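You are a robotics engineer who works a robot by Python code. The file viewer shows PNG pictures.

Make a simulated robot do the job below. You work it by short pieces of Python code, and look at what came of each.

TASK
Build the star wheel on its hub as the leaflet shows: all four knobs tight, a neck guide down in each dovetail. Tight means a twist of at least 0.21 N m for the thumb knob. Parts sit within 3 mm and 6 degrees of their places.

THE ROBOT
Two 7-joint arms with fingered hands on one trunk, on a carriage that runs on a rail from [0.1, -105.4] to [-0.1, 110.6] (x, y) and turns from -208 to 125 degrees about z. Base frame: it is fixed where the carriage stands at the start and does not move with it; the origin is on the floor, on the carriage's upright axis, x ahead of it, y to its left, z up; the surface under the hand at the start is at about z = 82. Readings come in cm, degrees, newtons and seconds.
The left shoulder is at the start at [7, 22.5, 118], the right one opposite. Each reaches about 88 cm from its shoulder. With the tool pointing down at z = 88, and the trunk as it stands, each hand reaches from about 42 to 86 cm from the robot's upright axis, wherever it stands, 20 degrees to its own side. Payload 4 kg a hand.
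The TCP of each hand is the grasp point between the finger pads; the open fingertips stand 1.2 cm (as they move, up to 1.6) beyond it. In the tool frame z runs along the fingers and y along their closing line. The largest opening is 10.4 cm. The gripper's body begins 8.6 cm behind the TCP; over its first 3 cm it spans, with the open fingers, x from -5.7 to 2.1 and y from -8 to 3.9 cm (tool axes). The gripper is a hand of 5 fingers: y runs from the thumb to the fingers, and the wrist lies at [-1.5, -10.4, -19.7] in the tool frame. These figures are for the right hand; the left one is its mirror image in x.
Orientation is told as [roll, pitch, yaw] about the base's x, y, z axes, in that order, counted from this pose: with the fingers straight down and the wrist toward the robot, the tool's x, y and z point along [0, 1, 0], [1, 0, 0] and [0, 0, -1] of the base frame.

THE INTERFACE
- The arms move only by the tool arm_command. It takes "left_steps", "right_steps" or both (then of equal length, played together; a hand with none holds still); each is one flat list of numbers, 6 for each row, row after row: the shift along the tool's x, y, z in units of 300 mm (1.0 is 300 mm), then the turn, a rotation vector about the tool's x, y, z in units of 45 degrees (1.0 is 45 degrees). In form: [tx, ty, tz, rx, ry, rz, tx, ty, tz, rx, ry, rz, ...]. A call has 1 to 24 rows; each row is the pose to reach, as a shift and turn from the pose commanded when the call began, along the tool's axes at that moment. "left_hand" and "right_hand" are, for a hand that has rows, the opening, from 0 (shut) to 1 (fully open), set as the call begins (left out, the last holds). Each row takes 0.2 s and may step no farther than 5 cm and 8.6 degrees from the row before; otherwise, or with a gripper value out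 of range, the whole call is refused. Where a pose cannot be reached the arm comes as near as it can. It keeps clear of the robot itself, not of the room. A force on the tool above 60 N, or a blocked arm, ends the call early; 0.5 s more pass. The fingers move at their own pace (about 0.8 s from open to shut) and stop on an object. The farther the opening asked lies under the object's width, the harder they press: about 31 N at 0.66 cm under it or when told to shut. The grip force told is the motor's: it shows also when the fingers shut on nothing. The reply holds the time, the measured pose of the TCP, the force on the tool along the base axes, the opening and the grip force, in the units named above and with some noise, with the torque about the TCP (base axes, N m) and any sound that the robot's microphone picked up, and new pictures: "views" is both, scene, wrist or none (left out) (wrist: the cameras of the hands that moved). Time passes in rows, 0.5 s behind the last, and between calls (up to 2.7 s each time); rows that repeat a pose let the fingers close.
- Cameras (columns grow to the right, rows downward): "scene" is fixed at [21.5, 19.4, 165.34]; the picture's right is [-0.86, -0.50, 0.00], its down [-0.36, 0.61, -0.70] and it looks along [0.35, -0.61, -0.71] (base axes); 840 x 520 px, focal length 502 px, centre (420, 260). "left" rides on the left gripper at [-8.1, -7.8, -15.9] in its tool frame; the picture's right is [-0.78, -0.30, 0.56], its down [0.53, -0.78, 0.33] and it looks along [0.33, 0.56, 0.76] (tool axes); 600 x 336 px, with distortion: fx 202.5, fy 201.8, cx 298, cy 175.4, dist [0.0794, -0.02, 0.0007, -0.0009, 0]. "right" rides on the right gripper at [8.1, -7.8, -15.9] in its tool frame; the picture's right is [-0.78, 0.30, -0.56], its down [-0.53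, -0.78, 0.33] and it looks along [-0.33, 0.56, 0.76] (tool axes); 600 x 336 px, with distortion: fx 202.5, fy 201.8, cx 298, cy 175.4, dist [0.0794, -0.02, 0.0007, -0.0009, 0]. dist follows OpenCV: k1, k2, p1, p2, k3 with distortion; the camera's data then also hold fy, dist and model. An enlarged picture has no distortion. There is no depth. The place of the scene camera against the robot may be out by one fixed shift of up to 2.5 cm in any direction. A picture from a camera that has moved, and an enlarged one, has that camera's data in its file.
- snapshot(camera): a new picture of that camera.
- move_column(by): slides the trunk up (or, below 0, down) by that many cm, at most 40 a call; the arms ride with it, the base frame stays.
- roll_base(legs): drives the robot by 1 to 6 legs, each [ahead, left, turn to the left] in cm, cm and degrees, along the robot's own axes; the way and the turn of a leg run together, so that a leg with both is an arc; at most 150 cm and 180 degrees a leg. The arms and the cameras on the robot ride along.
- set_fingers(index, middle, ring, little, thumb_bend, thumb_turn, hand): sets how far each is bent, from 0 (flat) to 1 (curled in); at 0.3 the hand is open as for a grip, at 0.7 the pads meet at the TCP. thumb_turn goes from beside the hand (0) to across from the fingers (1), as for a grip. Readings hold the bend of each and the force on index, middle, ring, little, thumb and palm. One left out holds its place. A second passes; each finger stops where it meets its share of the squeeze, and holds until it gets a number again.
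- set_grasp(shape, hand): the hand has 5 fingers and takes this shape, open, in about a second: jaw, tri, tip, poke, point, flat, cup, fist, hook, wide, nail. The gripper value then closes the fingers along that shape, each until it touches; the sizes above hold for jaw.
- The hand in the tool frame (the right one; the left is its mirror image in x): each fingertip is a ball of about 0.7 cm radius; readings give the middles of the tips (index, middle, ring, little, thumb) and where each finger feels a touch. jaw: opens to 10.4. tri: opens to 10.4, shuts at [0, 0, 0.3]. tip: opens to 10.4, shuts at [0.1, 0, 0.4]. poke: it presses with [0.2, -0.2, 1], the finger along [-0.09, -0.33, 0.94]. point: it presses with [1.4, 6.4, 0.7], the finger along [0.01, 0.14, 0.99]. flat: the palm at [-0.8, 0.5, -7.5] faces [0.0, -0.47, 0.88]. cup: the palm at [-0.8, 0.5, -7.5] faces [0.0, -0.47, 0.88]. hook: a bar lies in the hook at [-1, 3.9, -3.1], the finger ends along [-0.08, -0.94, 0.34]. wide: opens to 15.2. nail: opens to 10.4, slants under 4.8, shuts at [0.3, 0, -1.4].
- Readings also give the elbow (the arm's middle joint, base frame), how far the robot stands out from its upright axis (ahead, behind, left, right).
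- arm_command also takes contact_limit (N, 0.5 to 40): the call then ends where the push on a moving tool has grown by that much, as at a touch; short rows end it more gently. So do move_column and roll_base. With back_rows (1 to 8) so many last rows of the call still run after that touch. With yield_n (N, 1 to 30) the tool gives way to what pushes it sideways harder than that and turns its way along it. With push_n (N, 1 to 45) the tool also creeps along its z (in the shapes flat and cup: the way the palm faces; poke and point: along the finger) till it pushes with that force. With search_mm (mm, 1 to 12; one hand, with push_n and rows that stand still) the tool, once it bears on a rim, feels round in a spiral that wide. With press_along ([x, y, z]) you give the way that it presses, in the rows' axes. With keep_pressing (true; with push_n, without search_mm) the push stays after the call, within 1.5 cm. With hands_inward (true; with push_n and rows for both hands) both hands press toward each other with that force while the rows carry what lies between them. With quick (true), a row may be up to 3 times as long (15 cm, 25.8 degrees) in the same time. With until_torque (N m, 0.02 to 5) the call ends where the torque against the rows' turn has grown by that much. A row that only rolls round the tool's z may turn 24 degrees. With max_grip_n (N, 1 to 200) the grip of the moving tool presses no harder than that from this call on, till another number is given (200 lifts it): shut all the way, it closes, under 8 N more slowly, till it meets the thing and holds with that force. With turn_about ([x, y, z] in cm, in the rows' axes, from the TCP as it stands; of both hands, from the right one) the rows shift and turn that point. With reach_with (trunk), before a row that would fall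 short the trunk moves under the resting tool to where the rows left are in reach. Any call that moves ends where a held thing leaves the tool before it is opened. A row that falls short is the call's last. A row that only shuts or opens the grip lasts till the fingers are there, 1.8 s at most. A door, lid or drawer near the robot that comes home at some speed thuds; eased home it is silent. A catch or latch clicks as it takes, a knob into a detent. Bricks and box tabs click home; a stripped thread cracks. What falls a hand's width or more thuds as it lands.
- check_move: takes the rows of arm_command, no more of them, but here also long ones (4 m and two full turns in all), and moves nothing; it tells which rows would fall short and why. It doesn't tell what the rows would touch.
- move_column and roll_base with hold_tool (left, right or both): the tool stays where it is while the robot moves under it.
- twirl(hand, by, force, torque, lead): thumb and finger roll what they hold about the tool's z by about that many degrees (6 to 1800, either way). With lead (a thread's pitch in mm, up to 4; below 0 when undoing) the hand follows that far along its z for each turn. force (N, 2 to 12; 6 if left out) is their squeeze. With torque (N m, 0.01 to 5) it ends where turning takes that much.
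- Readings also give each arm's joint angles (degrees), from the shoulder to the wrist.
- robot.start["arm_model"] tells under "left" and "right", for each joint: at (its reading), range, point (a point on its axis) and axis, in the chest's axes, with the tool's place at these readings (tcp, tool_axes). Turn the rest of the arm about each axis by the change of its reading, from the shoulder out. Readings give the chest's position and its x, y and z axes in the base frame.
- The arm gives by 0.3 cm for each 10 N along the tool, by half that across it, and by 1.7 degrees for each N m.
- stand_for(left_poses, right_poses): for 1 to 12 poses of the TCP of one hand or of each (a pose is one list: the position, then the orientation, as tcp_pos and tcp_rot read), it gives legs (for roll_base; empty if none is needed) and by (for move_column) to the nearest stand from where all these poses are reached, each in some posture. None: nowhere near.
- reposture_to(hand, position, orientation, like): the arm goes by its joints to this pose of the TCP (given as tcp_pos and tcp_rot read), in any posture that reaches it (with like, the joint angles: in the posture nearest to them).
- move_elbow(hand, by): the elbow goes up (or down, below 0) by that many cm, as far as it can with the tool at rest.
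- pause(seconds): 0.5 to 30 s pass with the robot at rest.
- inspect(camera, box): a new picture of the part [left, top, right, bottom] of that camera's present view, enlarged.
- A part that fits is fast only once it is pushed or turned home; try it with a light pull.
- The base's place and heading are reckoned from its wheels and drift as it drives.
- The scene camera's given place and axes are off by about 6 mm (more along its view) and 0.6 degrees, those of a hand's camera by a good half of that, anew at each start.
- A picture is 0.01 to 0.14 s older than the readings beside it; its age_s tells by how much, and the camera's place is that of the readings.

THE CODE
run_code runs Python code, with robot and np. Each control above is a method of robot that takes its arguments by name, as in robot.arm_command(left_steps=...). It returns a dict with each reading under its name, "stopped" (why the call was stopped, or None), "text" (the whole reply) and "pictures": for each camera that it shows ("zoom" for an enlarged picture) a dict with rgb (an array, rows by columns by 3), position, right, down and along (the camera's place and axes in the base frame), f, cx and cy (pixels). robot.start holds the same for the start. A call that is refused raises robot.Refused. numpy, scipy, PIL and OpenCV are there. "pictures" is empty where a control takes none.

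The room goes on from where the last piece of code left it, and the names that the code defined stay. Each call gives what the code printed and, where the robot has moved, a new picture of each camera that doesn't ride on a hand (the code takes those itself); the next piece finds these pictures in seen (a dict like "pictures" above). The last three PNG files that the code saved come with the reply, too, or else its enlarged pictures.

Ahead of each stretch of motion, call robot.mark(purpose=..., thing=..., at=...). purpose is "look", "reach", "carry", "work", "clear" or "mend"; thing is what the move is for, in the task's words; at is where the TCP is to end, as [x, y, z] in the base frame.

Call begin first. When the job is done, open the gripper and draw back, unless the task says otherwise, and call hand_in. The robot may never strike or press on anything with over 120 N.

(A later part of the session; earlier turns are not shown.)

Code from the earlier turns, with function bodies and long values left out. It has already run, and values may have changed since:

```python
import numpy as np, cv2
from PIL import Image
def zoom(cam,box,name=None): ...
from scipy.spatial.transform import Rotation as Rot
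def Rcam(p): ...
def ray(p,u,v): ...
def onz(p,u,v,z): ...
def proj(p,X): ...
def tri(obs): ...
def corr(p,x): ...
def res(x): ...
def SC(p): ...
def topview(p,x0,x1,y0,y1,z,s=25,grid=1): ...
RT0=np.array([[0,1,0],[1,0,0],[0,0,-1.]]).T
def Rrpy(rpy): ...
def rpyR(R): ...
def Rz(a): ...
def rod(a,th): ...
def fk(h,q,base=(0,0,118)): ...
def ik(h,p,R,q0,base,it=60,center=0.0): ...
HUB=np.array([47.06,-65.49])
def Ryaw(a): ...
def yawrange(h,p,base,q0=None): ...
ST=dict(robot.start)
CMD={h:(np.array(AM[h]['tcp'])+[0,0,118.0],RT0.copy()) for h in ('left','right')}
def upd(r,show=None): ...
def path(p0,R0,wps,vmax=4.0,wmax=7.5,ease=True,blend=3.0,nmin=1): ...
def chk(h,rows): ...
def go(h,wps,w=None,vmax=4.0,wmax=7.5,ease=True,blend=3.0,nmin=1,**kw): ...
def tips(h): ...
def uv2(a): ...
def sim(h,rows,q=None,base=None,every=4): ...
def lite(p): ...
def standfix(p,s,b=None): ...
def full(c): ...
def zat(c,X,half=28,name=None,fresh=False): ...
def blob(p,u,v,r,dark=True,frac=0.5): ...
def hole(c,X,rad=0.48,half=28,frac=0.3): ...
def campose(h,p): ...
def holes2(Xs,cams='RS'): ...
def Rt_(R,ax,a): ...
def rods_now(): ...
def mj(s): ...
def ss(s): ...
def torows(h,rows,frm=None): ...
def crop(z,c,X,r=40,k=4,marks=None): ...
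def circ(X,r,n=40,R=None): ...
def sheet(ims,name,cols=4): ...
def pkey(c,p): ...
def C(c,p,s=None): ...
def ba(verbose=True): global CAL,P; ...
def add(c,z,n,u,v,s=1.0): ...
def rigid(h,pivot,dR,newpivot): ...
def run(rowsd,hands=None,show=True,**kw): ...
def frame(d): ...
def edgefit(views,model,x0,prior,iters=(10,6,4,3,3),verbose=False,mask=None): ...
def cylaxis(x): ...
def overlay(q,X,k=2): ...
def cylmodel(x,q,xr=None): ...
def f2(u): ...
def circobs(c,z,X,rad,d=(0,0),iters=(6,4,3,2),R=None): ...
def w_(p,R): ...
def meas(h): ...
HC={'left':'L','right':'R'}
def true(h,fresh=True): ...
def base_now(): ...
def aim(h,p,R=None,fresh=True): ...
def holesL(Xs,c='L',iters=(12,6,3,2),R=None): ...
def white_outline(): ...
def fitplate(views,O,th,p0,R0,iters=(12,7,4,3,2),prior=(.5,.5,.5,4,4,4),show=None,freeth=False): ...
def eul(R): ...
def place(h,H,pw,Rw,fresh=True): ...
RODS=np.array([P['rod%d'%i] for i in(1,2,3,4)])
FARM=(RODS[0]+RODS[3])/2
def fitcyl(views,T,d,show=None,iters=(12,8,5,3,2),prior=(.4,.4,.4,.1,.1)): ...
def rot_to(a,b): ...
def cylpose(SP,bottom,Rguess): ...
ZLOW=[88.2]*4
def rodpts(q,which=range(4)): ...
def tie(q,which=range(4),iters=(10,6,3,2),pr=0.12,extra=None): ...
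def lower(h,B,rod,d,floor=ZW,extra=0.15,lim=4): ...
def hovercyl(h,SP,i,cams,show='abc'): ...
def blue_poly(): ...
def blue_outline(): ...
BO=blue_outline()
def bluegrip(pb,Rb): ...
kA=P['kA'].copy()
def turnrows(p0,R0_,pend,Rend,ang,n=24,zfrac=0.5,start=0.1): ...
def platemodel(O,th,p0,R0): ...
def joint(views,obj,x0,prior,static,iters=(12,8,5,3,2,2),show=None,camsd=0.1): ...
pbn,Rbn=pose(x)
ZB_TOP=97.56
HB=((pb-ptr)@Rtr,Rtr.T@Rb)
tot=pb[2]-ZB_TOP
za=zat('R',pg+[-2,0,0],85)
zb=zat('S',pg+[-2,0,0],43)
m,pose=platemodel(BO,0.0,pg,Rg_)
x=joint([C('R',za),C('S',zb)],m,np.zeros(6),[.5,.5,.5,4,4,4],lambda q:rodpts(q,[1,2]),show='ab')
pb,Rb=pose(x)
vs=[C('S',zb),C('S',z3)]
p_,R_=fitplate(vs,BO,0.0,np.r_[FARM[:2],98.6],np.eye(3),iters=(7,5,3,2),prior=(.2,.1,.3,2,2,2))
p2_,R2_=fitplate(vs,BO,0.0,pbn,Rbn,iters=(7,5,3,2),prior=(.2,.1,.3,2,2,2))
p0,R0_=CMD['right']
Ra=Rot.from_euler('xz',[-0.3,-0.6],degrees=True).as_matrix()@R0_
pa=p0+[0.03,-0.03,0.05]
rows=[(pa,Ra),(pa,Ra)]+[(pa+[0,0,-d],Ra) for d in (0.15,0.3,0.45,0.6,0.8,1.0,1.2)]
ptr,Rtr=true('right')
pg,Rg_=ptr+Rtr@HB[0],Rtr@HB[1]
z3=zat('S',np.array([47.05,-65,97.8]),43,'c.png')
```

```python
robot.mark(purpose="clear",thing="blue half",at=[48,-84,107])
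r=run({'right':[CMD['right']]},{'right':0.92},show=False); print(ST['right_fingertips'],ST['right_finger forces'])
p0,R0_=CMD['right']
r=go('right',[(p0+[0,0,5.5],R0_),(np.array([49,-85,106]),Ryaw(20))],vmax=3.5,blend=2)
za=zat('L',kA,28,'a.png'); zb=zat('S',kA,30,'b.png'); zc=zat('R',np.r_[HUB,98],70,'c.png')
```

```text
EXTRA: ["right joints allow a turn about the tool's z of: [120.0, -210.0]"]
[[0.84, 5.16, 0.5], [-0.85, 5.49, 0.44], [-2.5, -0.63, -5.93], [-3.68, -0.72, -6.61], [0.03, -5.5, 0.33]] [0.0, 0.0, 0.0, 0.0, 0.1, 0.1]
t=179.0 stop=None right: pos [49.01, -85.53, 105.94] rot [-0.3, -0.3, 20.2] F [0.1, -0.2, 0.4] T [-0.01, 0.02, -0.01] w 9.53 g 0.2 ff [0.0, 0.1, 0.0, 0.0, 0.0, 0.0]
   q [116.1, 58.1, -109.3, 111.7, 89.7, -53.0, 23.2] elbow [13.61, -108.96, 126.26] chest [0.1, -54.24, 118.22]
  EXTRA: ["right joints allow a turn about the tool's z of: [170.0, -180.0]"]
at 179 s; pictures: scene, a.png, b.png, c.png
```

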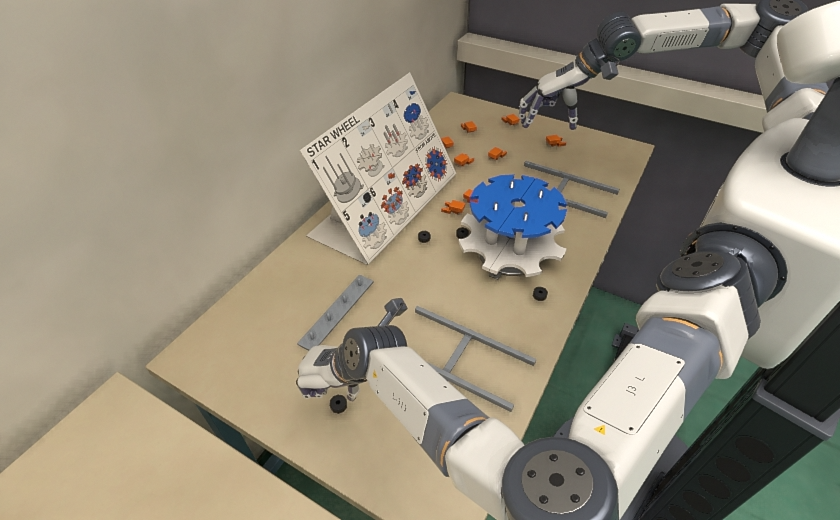

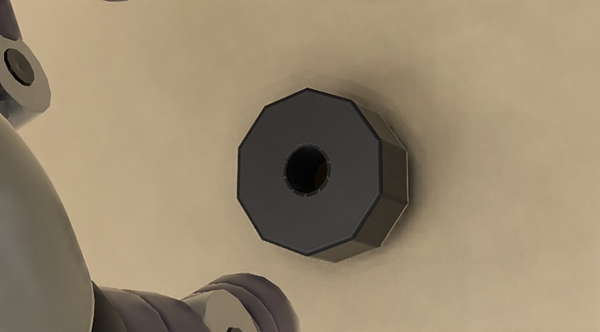

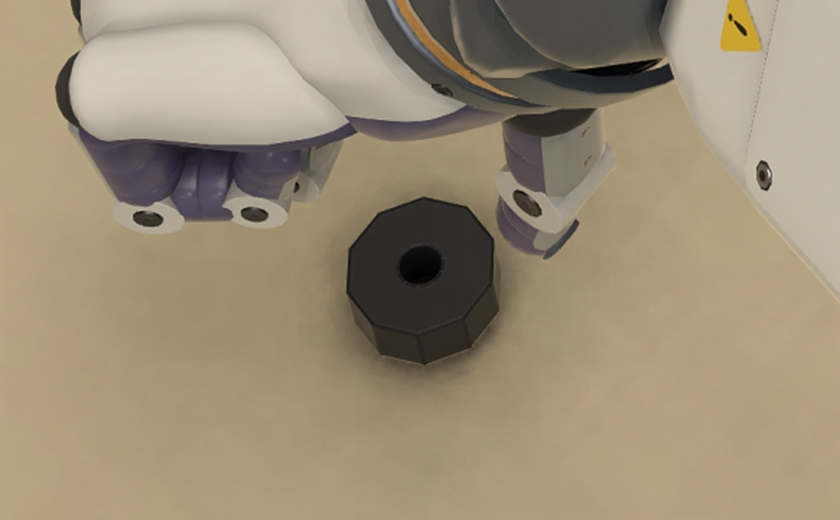

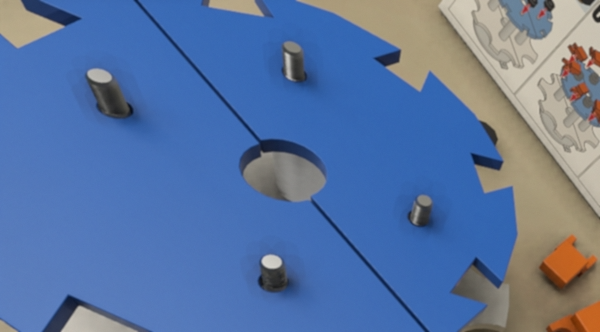

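```python
KR,KH=1.6,1.4
def knobmodel(p0,R0,free=False):
    def pose(x): return p0+x[:3],Rot.from_rotvec(np.radians(x[3:6])).as_matrix()@R0
    def m(x,q,xr=None):
        p,R=pose(x); pr,Rr=pose(x if xr is None else xr); r_,h_=(x[6],x[7]) if free else (KR,KH)
        o=(np.array(q['position'])-pr)@Rr; X=[];T=[]; ap=r_*np.cos(np.pi/10); hw=r_*np.sin(np.pi/10)
        for k in range(10):
            e=uv2(36*k); t=uv2(36*k+90); vis=(o-e*1.5)@e>0
            for s in(-0.7,-0.25,0.25,0.7): X.append(e*ap+t*hw*s-[0,0,h_-0.03 if vis else 0.03]); T.append(t)
        for a in np.linspace(0,360,16,endpoint=False): X.append(0.43*uv2(a)-[0,0,0.03]); T.append(uv2(a+90))
        return np.array(X)@R.T+p,np.array(T)@R.T
    return m,pose
def knobangle(q,X):
    "direction of a flat's normal, from the top outline"
    best=None; g=cv2.GaussianBlur(q['rgb'].astype(np.float32).mean(2),(0,0),1.2)
    for a in range(0,36,2):
        m,_=knobmodel(X,Rz(a)); Y,T=m(np.zeros(6),q); Y=Y[:40]; e=(Y-X); e[:,2]=0; e/=np.linalg.norm(e,axis=1)[:,None]
        s=0
        for sg in(1,-1):
            uv=proj(q,Y+sg*0.03*e).astype(np.float32); s+=sg*cv2.remap(g,uv[:,0][None],uv[:,1][None],cv2.INTER_LINEAR).sum()
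        if best is None or s>best[0]: best=(s,a)
    return best[1]
vs=[C('L',za),C('S',zb)]
X,_=tri([(vs[0],307,169.5),(vs[1],421,265)]); a=knobangle(vs[0],X); print(X,_,a)
m,pose=knobmodel(X,Rz(a),True)
x=edgefit(vs,m,np.r_[np.zeros(6),KR,KH],np.r_[.2,.2,.2,.1,.1,10,.1,.2],iters=(8,5,3,2),verbose=True); pk,Rk=pose(x); print(pk,eul(Rk),x[6:])
Image.fromarray(overlay(vs[0],m(x,vs[0])[0])).save('a.png'); Image.fromarray(overlay(vs[1],m(x,vs[1])[0])[300:800,600:1100]).save('b.png')
```

```text
[ 58.25 -12.48  83.83] [0.01, 0.01] 34
edgefit n 77 inl 75 med 0.37
[ 58.25 -12.47  83.89] [-0.01  0.   34.28] [1.59 1.3 ]
at 179 s; pictures: a.png, b.png
```

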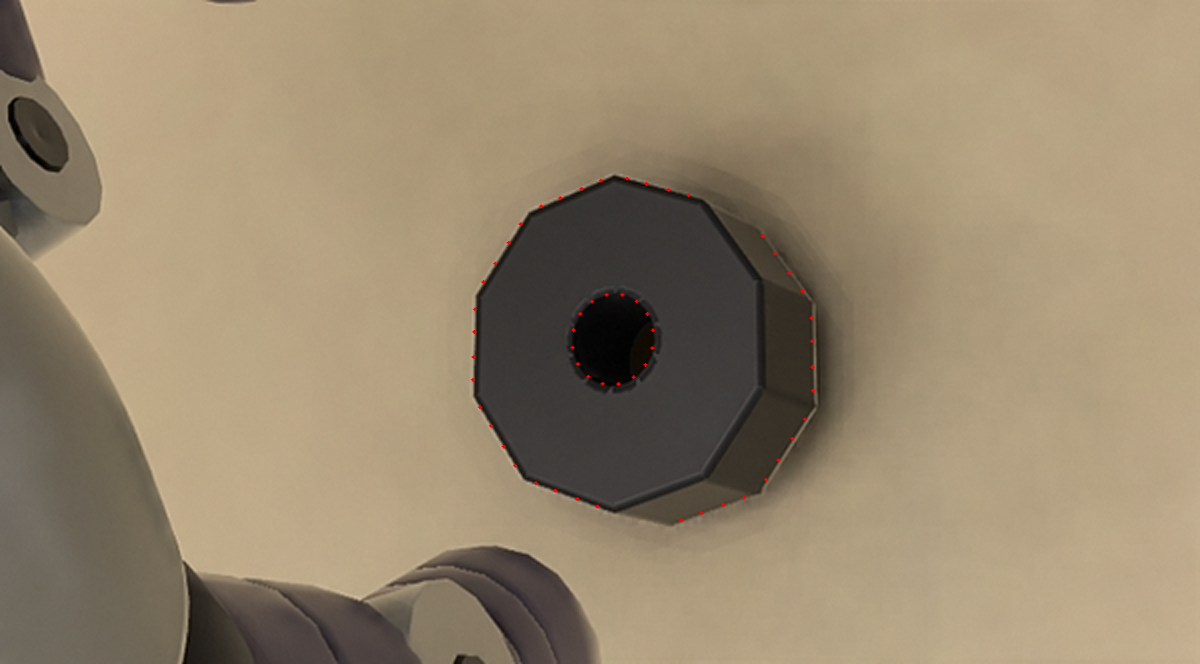

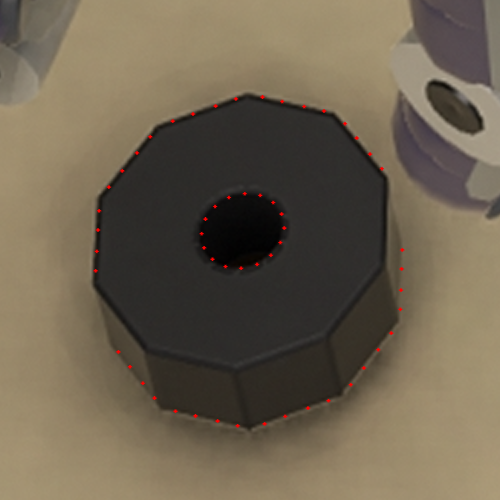

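```python
KR,KH=1.6,1.3
robot.mark(purpose="reach",thing="thumb knob",at=[float(pk[0]),float(pk[1]),83.7])
RK=Ryaw(-1.7); gp=pk+[0,0,-0.22]-RK@np.array([0,-0.12,0])
r=go('left',[aim('left',gp,RK)],vmax=2)
print(true('left')[0]-gp)
r=run({'left':[CMD['left']]},{'left':0.0},max_grip_n=10)
print(ST['left_fingertips'],ST['left_touch'])
def fitknob(views,p0,R0,prior=(.3,.3,.3,3,3,6),show=None,iters=(10,6,3,2),static=None):
    m,pose=knobmodel(np.array(p0,float),R0)
    x=joint(views,m,np.zeros(6),list(prior),static or (lambda q:(np.zeros((0,3)),np.zeros((0,3)))),iters=iters,show=show,camsd=0.1 if static else 0.002)
    return pose(x)
pt,Rt=true('left'); za=zat('L',pk,32)
pk2,Rk2=fitknob([C('L',za)],pk,Rk,prior=(.3,.3,.02,1,1,6),show='a'); print(pk2,eul(Rk2))
HK=((pk2-pt)@Rt,Rt.T@Rk2); print(HK[0],eul(RT0@HK[1]))
```

```text
t=180.4 stop=None left: pos [58.46, -12.41, 83.73] rot [-0.1, 0.1, -1.7] F [0.0, 0.1, -0.3] T [0.0, -0.02, -0.04] w 5.11 g 0.1 ff [0.0, 0.1, 0.0, 0.1, 0.0, 0.0]
   q [51.4, 90.0, -77.4, 99.6, 60.9, -31.8, 38.6] elbow [20.68, -1.12, 117.52] chest [0.08, -54.26, 118.22]
  EXTRA: ["left joints allow a turn about the tool's z of: [0.0, -160.0]"]
[0.03 0.04 0.08]
t=182.2 stop=None left: pos [58.44, -12.43, 83.73] rot [-0.1, 0.1, -1.7] F [-0.6, 0.5, 0.3] T [0.03, 0.02, -0.01] w 2.58 g 5.0 ff [6.2, 0.0, 0.1, 0.1, 6.5, 0.1]
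   q [51.4, 90.1, -77.4, 99.7, 60.9, -31.8, 38.7] elbow [20.68, -1.12, 117.52] chest [0.08, -54.26, 118.22]
  EXTRA: ["left joints allow a turn about the tool's z of: [0.0, -160.0]"]
[[-0.05, 1.85, 0.37], [0.95, -0.42, -5.15], [2.39, -0.71, -6.06], [3.53, -0.86, -6.57], [0.0, -2.38, 0.29]] [[-0.13, 1.44, 0.43], None, None, None, [-0.04, -1.76, 0.34]]
edgefit n 42 inl 41 med 0.14
  shifts [[-0.0, 0.0, 0.0]]
[ 58.16 -12.41  83.97] [ 0.23  0.39 32.4 ]
[ 0.03 -0.21 -0.21] [ 0.21  0.35 34.07]
at 182 s; pictures: scene, a.png
```

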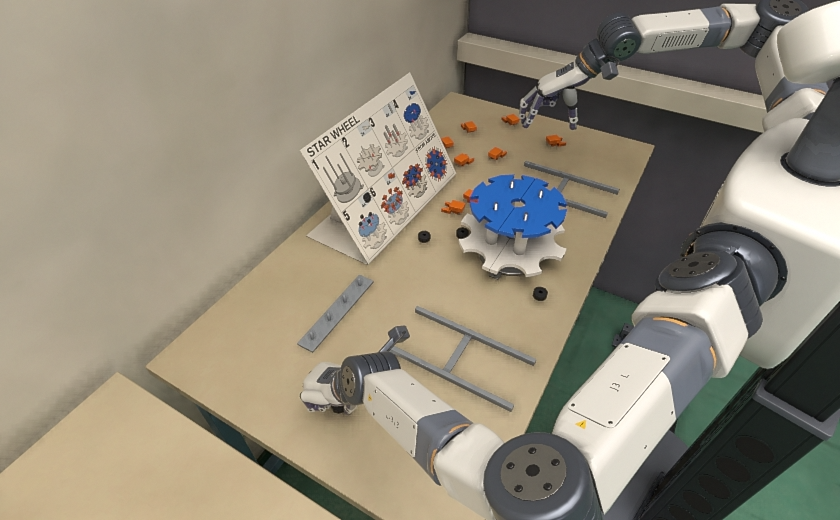

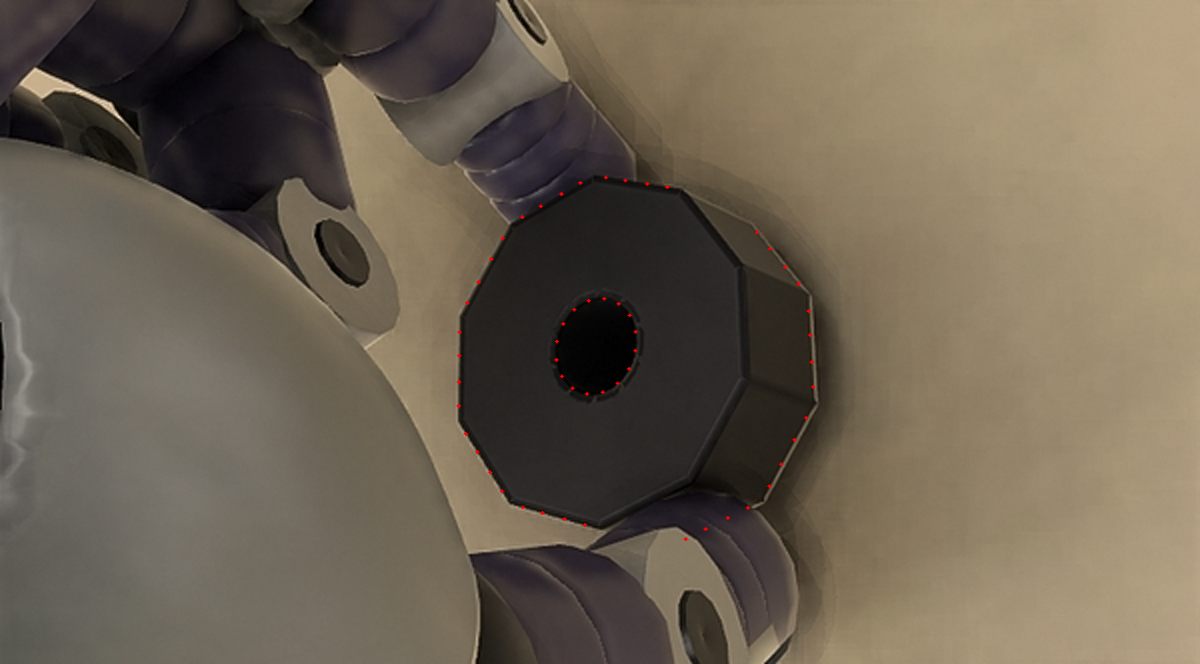

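```python
ZLOW[:]=[97.7]*4
KT=1.9
def knobtarget(h,HK,i,yaw,dz):
    R=Ryaw(yaw); R=rot_to(R@HK[1][:,2],np.array([0,0,1.]))@R
    return aim(h,RODS[i]+[0,0,KT+dz]-R@HK[0],R)
robot.mark(purpose="carry",thing="thumb knob",at=[50.4,-61.0,100.8])
pL,RL=knobtarget('left',HK,0,-45,1.0); p0,R0_=CMD['left']
rows=path(p0,R0_,[(p0+[0,-1,7],R0_),(np.array([53,-46,103.5]),Ryaw(-32)),(pL,RL)],vmax=4.4,blend=4)
c=chk('left',rows+[(pL-[0,0,3],RL)]); print(len(rows),c); assert c.startswith('every')
r=run({'left':rows})
def hoverknob(h,HK,i,cams,prior=(.3,.3,.3,2,2,6)):
    pt,Rt=true(h); pk,Rk=pt+Rt@HK[0],Rt@HK[1]; vs=[]
    for c in cams: vs.append(C(c,zat(c,(pk+np.r_[HUB,98.5])/2 if c==HC[h] else pk-[0,0,1.5],43 if c=='S' else (66 if c==HC[h] else 45))))
    pk,Rk=fitknob(vs,pk,Rk,prior=prior,show='abc',static=lambda q:hubpts(q))
    print('knob',pk,eul(Rk),'bottom-rod',pk-KT*Rk[:,2]-RODS[i],'in tool',(pk-pt)@Rt); return pk,Rk
# seated blue halves as fixed marks
vs=[C('R',zc),C('S',zat('S',np.r_[HUB,97.6],43))]
def hubpts(q): return rodpts(q)
pk,Rk=hoverknob('left',HK,0,'LRS')
```

```text
16 every row is in reach
left fingertips at the last pose, as now bent (base frame): [[52.1, -62.4, 98.7], [51.0, -60.1, 104.3], [51.9, -58.8, 105.1], [52.7, -57.9, 105.7], [49.0, -59.4, 98.7]]
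t=185.9 stop=None left: pos [50.77, -61.04, 102.15] rot [-0.3, -0.5, -45.4] F [-0.2, 0.2, -0.2] T [-0.02, -0.02, 0.02] w 2.66 g 4.9 ff [4.1, 0.1, 0.0, 0.0, 4.5, 0.1]
   q [77.0, 36.2, -68.4, 117.5, 60.5, -80.0, 44.4] elbow [42.98, -21.7, 112.6] chest [0.02, -54.39, 118.15]
  EXTRA: ["left joints allow a turn about the tool's z of: [200.0, -160.0]"]
edgefit n 200 inl 198 med 0.18
  shifts [[-0.07, 0.0, -0.09], [-0.13, 0.08, 0.1], [-0.03, 0.0, -0.02]]
knob [ 50.4  -61.05 102.52] [ -1.98   0.19 -10.  ] bottom-rod [-0.05 -0.16  1.33] in tool [-0.04 -0.2  -0.38]
at 186 s; pictures: scene, a.png, b.png, c.png
```

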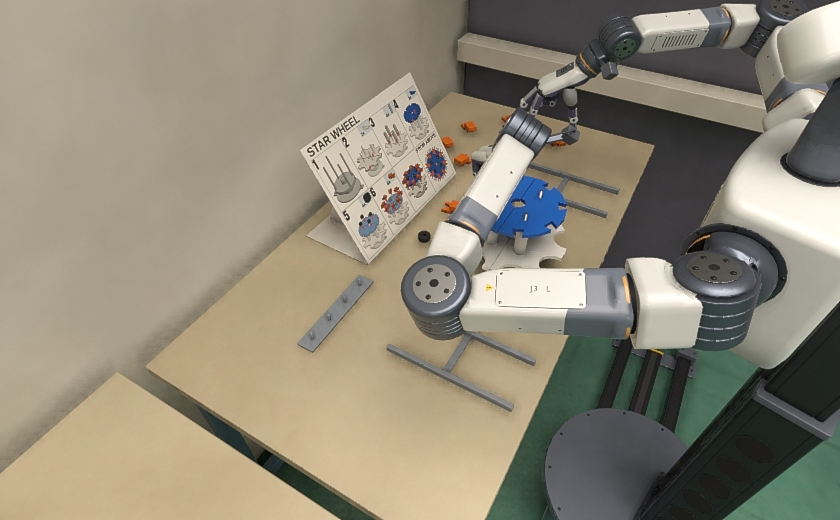

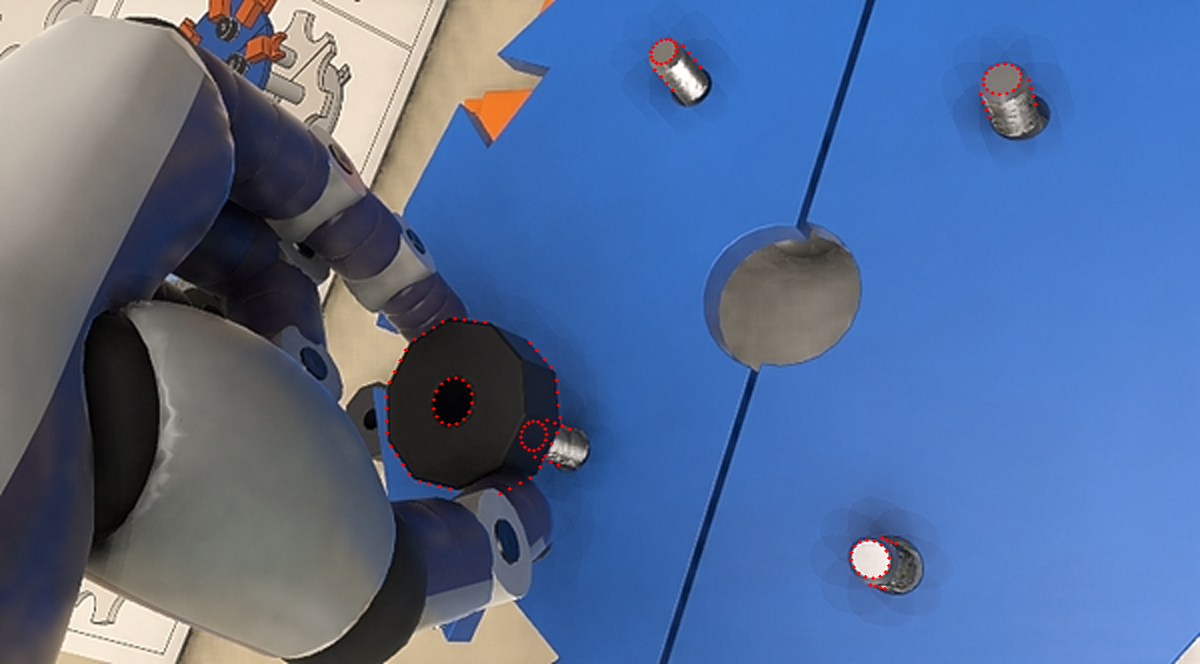

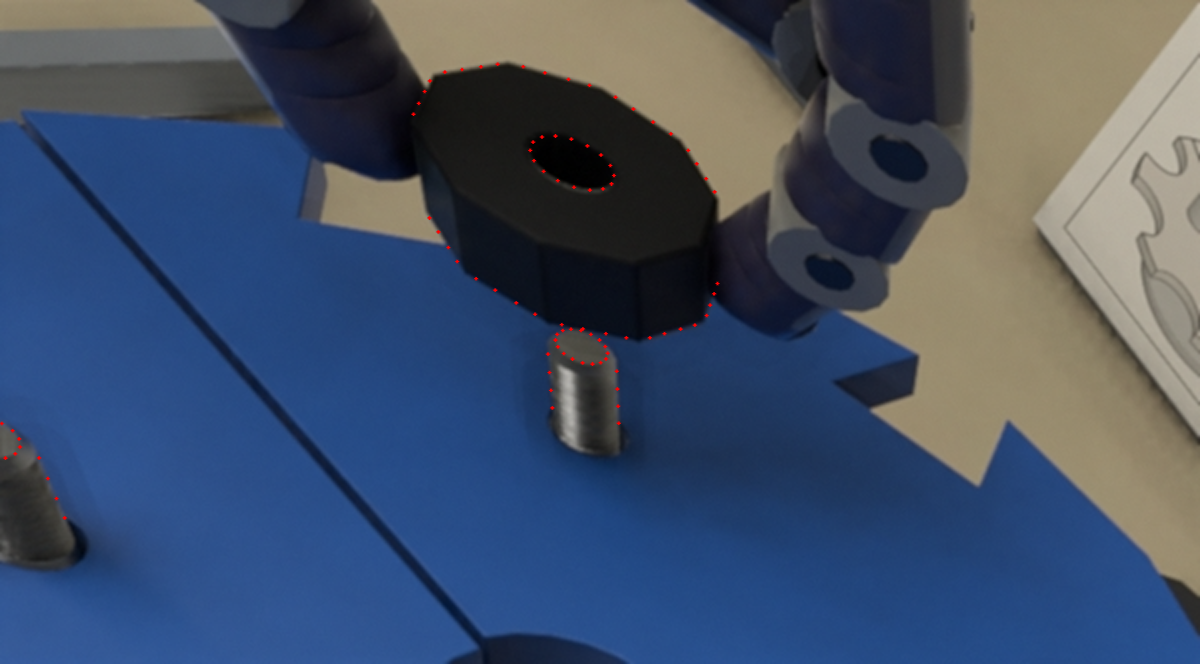

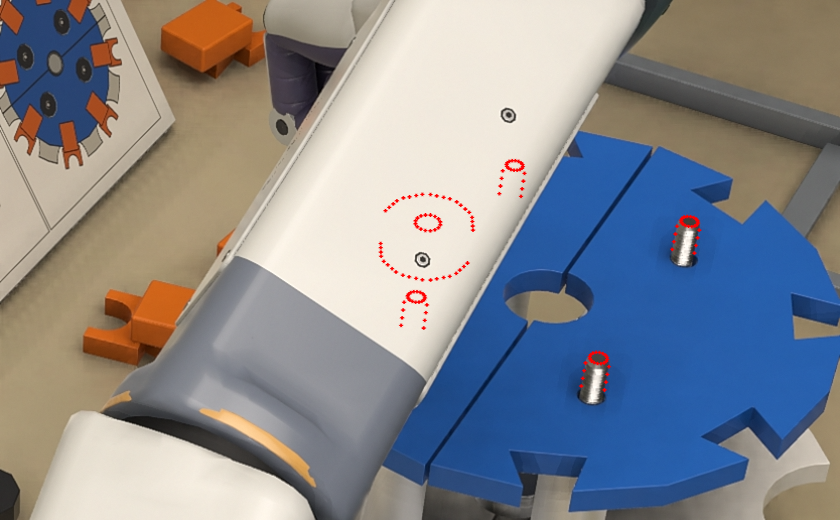

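```python
def lowerknob(h,pk,Rk,i,depth=0.9,lim=2.5,tiltgain=1.0):
    p0,R0_=CMD[h]; B=pk-KT*Rk[:,2]; dR=Rot.from_rotvec(tiltgain*Rot.from_matrix(rot_to(Rk[:,2],np.array([0,0,1.]))).as_rotvec()).as_matrix(); e=RODS[i]-B; gap=-e[2]
    off=true(h)[0]-B; pa=p0+np.r_[e[:2],0]+(dR@off-off); pa[2]-=max(0,gap-0.4); Ra=dR@R0_
    rows=path(p0,R0_,[(pa,Ra)],vmax=0.5,wmax=1.5,ease=False,nmin=2)+[(pa-[0,0,dd],Ra) for dd in np.arange(0.12,min(gap,0.4)+depth,0.12)]
    return run({h:rows},contact_limit=lim)
pt,Rt=true('left'); HK=((pk-pt)@Rt,Rt.T@Rk)
r=lowerknob('left',pk,Rk,0)
print(ST['left_touch'],ST['left_fingertips'])
pk,Rk=hoverknob('left',HK,0,'LR')
```

```text
t=188.7 stop=None left: pos [50.63, -61.01, 99.97] rot [1.7, 0.4, -44.9] F [-0.2, -1.0, -0.1] T [-0.02, -0.01, 0.01] w 2.61 g 4.4 ff [4.1, 0.1, 0.1, 0.0, 4.3, 0.0]
   q [75.6, 35.5, -70.5, 117.5, 57.3, -80.4, 44.9] elbow [43.14, -22.38, 111.82] chest [0.03, -54.43, 118.15]
  EXTRA: ["left joints allow a turn about the tool's z of: [200.0, -130.0]"]
[[-0.19, 1.4, 0.36], None, None, None, [-0.14, -1.86, 0.26]] [[-0.05, 1.85, 0.37], [0.91, -0.31, -5.47], [2.51, -0.47, -6.44], [3.72, -0.58, -6.94], [-0.02, -2.42, 0.31]]
edgefit n 135 inl 135 med 0.15
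  shifts [[0.1, -0.05, -0.01], [-0.09, 0.22, 0.01]]
knob [ 50.5  -61.03 100.31] [ -0.58   0.02 -10.07] bottom-rod [ 0.06 -0.09 -0.88] in tool [-0.08 -0.33 -0.24]
at 189 s; pictures: scene, a.png, b.png
```

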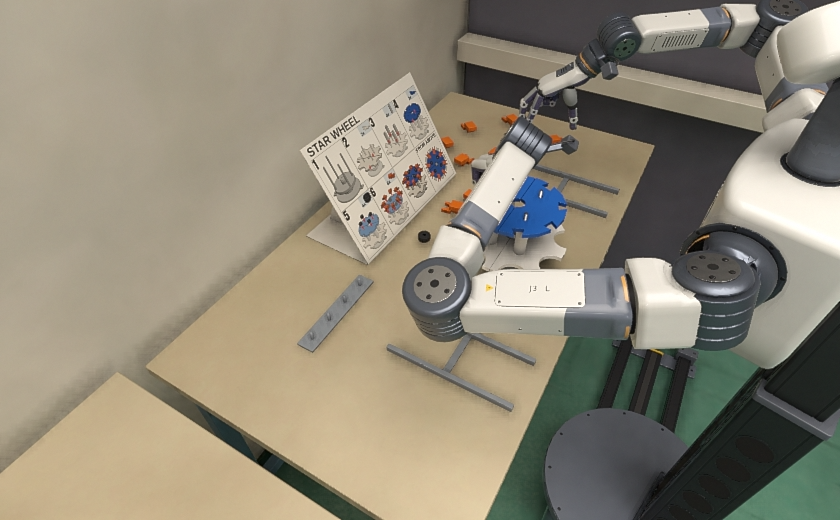

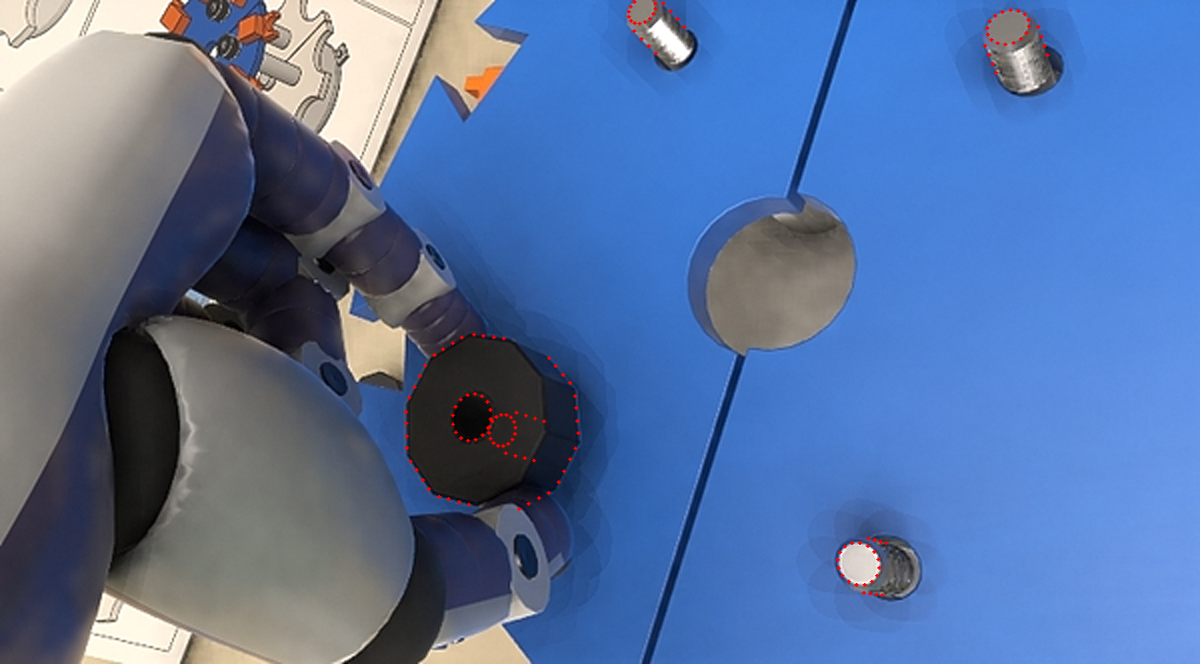

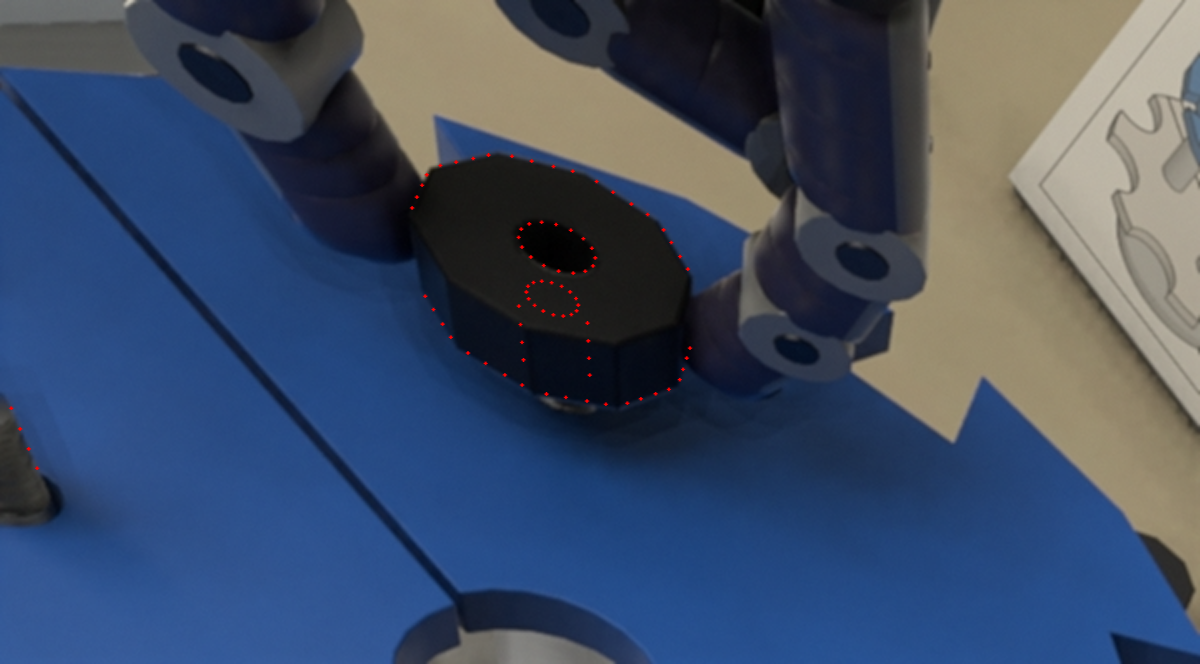

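```python
p0,R0_=CMD['left']
r=run({'left':[(p0-[0,0,d],R0_) for d in np.arange(0.1,0.95,0.1)]},contact_limit=2.5)
print(ST['left_touch'],ST['left_fingertips'])
pk,Rk=hoverknob('left',HK,0,'LR')
```

```text
t=190.5 stop=stopped in row 6 (left hand): the force on the tool changed by as much as was asked; the commanded pose now lies on the row's line, as far along as the tool got left: pos [50.72, -60.87, 99.56] rot [1.7, 0.4, -44.9] F [0.5, 0.4, 0.5] T [-0.02, 0.02, -0.04] w 2.65 g 5.8 ff [5.6, 0.0, 0.0, 0.1, 6.2, 0.0]
   q [75.1, 35.6, -70.6, 117.6, 56.8, -80.1, 44.9] elbow [43.08, -22.34, 111.53] chest [0.02, -54.42, 118.14]
  EXTRA: ["left joints allow a turn about the tool's z of: [200.0, -130.0]", "stopped in row 6 (left hand): the force on the tool changed by as much as was asked; the commanded pose now lies on the row's line, as far along as the tool got"]
[[-0.08, 1.36, 0.37], None, None, None, [-0.06, -1.74, 0.24]] [[0.07, 1.84, 0.42], [0.84, -0.32, -5.85], [2.54, -0.39, -6.51], [3.73, -0.6, -6.98], [-0.01, -2.34, 0.28]]
edgefit n 114 inl 112 med 0.17
  shifts [[-0.05, 0.08, -0.31], [0.01, 0.25, -0.34]]
knob [ 50.39 -60.99 100.28] [ -1.39   0.98 -11.5 ] bottom-rod [-0.09 -0.07 -0.91] in tool [-0.07 -0.13 -0.62]
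at 191 s; pictures: scene, a.png, b.png
```

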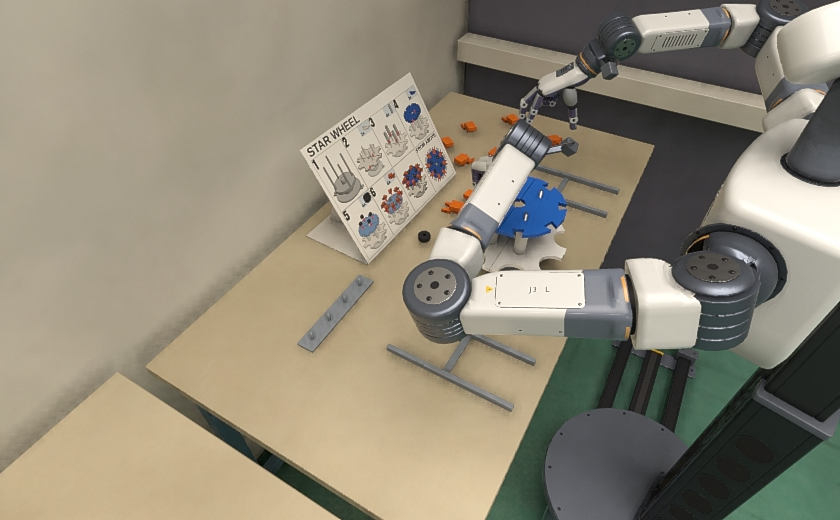

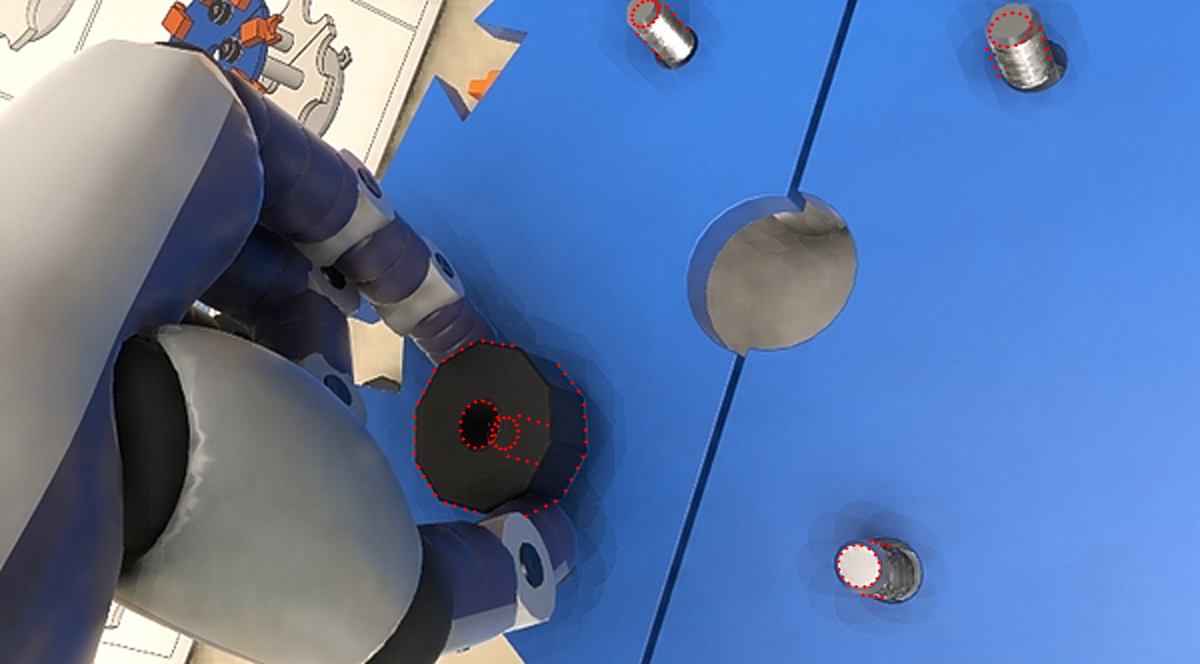

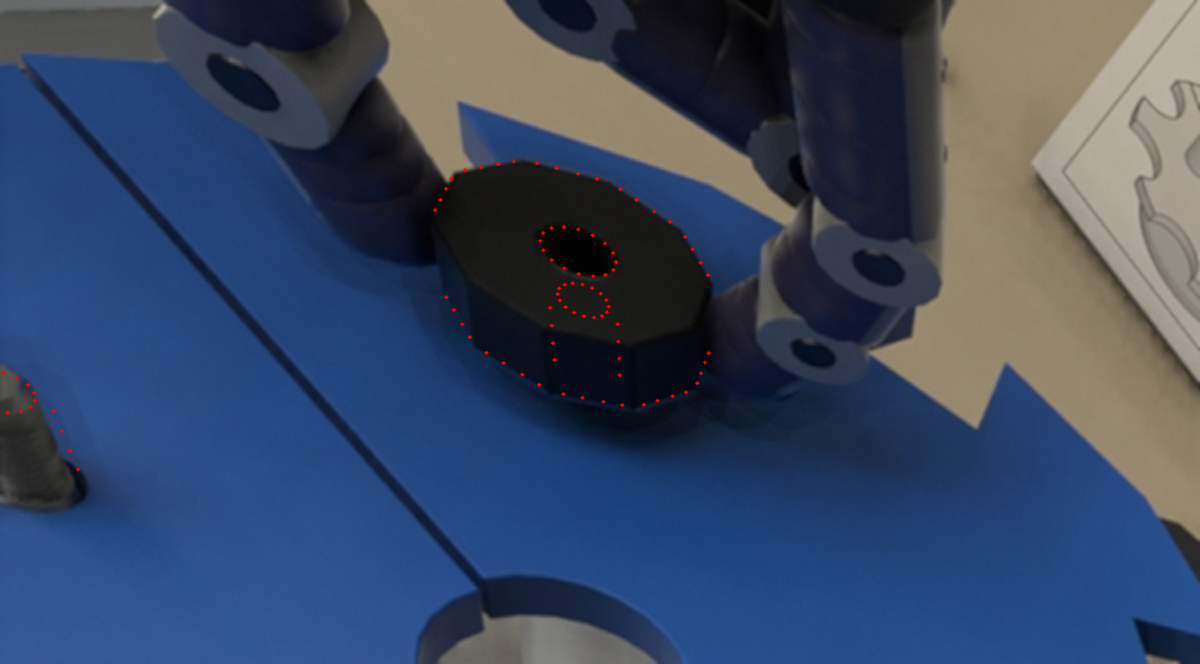

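```python
robot.mark(purpose="work",thing="thumb knob",at=[50.4,-61.0,99.1])
r=robot.twirl(hand="left",by=1800,force=6,torque=0.28,lead=1.25); upd(r,'left'); print(ST['left_fingertips'])
pt,Rt=true('left'); print(pt,rpyR(Rt))
za=zat('L',RODS[0],50,'a.png'); zb=zat('R',RODS[0],40,'b.png')
```

```text
t=249.8 stop=None left: pos [50.73, -60.91, 99.27] rot [1.8, 0.4, -45.1] F [0.4, 0.1, 0.0] T [0.01, 0.0, 0.02] w 2.91 g 0.1 ff [0.0, 0.1, 0.1, 0.0, 0.1, 0.0]
   q [74.8, 35.8, -70.8, 117.6, 56.5, -79.7, 44.6] elbow [43.06, -21.88, 111.36] chest [0.01, -54.44, 118.15]
  EXTRA: ['fingers rolled: 1117.0', 'strokes: 30']
[[-0.96, 2.16, 0.36], [0.93, -0.32, -5.02], [2.55, -0.57, -5.77], [3.76, -0.7, -6.37], [1.03, -2.54, 0.28]]
[ 50.62 -60.97  99.2 ] [  1.87   0.4  -45.03]
at 250 s; pictures: scene, a.png, b.png
```

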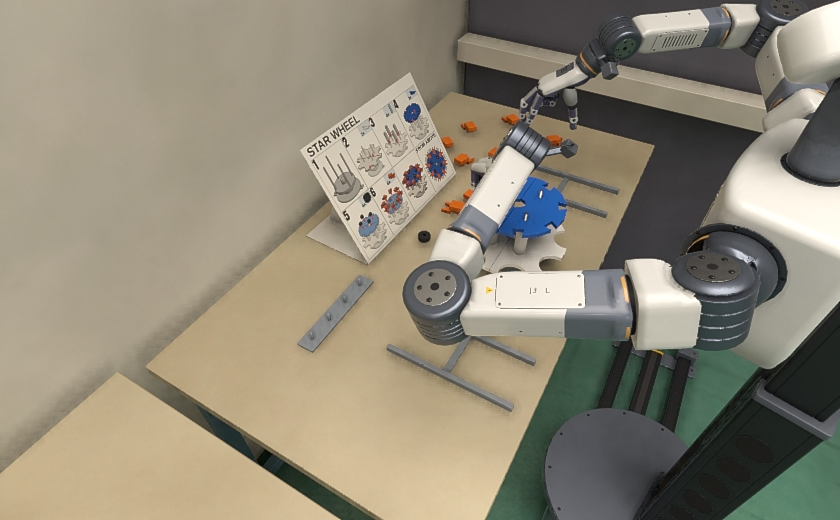

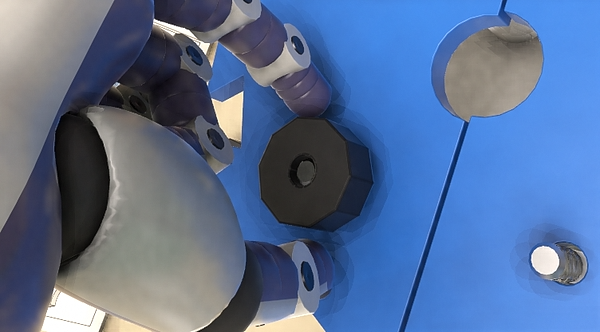

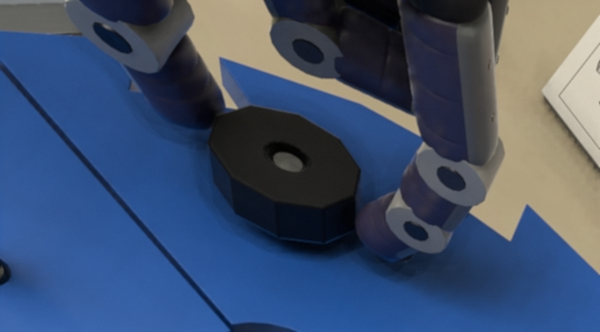

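```python
r=robot.twirl(hand="left",by=1080,force=6,torque=0.28,lead=1.25); upd(r,'left'); print(ST['left_fingertips'])
pt,Rt=true('left'); print(pt,rpyR(Rt))
za=zat('L',RODS[0],50,'a.png'); zb=zat('R',RODS[0],40,'b.png')
```

```text
t=317.2 stop=the grip shut on nothing left: pos [48.6, -62.09, 99.58] rot [2.4, 1.3, -101.1] F [-0.5, -0.8, -0.1] T [-0.03, 0.02, 0.01] w 0.01 g 31.3 ff [0.0, 0.0, 0.0, 0.0, 0.0, 0.0]
   q [65.7, 31.1, -56.3, 104.6, 86.1, -80.4, -24.0] elbow [42.13, -24.01, 106.82] chest [0.06, -54.26, 118.24]
  EXTRA: ['fingers rolled: 306.0', 'strokes: 9', 'stopped: the grip shut on nothing']
[[-0.17, 0.34, 0.41], [0.96, -0.44, -5.01], [2.51, -0.67, -5.79], [3.58, -0.83, -6.39], [-0.6, -0.35, 0.2]]
[ 48.56 -62.04  99.43] [   2.43    1.12 -101.09]
at 317 s; pictures: scene, a.png, b.png
```

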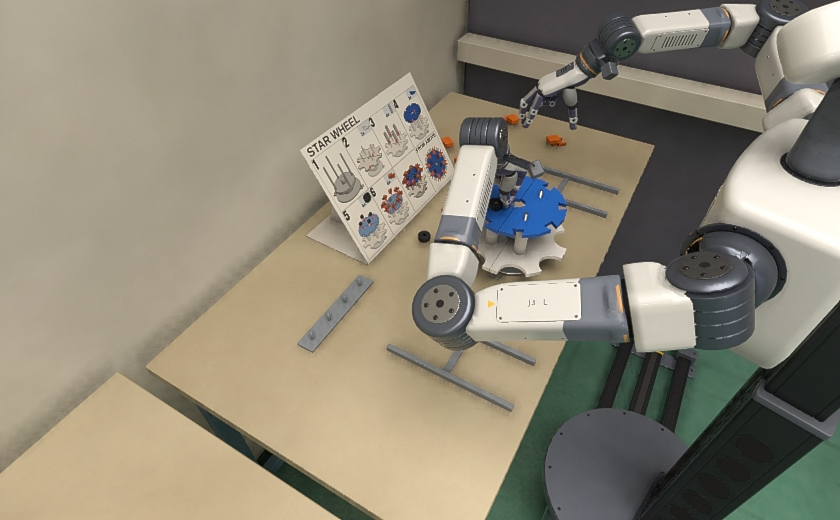

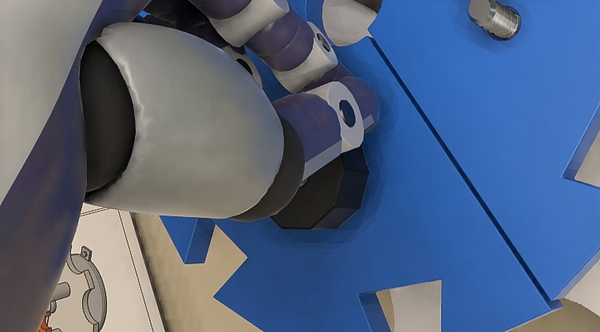

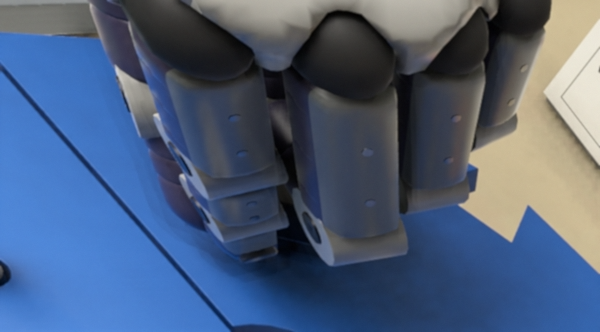

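```python
CMD['left']=meas('left'); p0,R0_=CMD['left']
robot.mark(purpose="mend",thing="thumb knob",at=[50.4,-61.0,99.3])
r=go('left',[(p0+[-0.2,-0.1,2.6],R0_)],vmax=1.5,ease=False)
r=go('left',[(np.r_[RODS[0][:2],101.8],Ryaw(-50))],w=0.48,vmax=2)
za=zat('L',np.r_[HUB,97.6]*0.6+0.4*RODS[0],85); zb=zat('R',np.r_[HUB,97.6],80)
Image.fromarray(za['rgb']).resize((1200,672),Image.LANCZOS).save('a.png'); Image.fromarray(zb['rgb']).resize((1200,672),Image.LANCZOS).save('b.png')
print(true('left')[0],ST['left_fingertips'])
```

```text
t=318.2 stop=None left: pos [48.46, -62.22, 101.92] rot [2.4, 1.2, -101.3] F [0.2, -0.2, -0.2] T [0.0, 0.0, 0.03] w 0.01 g 11.0 ff [0.1, 0.1, 0.0, 0.0, 0.0, 0.1]
   q [68.3, 30.2, -55.1, 104.5, 87.8, -82.6, -22.3] elbow [42.87, -24.67, 108.08] chest [0.05, -54.25, 118.24]
  EXTRA: ["left joints allow a turn about the tool's z of: [150.0, -180.0]"]
t=320.6 stop=None left: pos [50.45, -60.93, 101.61] rot [-0.2, 0.0, -49.9] F [0.6, -0.4, -0.3] T [0.0, 0.02, -0.02] w 5.04 g 0.0 ff [0.0, 0.1, 0.0, 0.0, 0.0, 0.0]
   q [67.0, 33.2, -57.0, 116.9, 58.7, -85.6, 34.5] elbow [42.01, -22.97, 107.65] chest [0.04, -54.23, 118.24]
  EXTRA: ["left joints allow a turn about the tool's z of: [200.0, -140.0]"]
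[ 50.46 -60.91 101.67] [[0.0, 3.26, 0.39], [0.78, -0.42, -4.71], [2.5, -0.69, -5.51], [3.66, -0.8, -6.27], [0.0, -3.29, 0.34]]
at 321 s; pictures: scene, a.png, b.png
```

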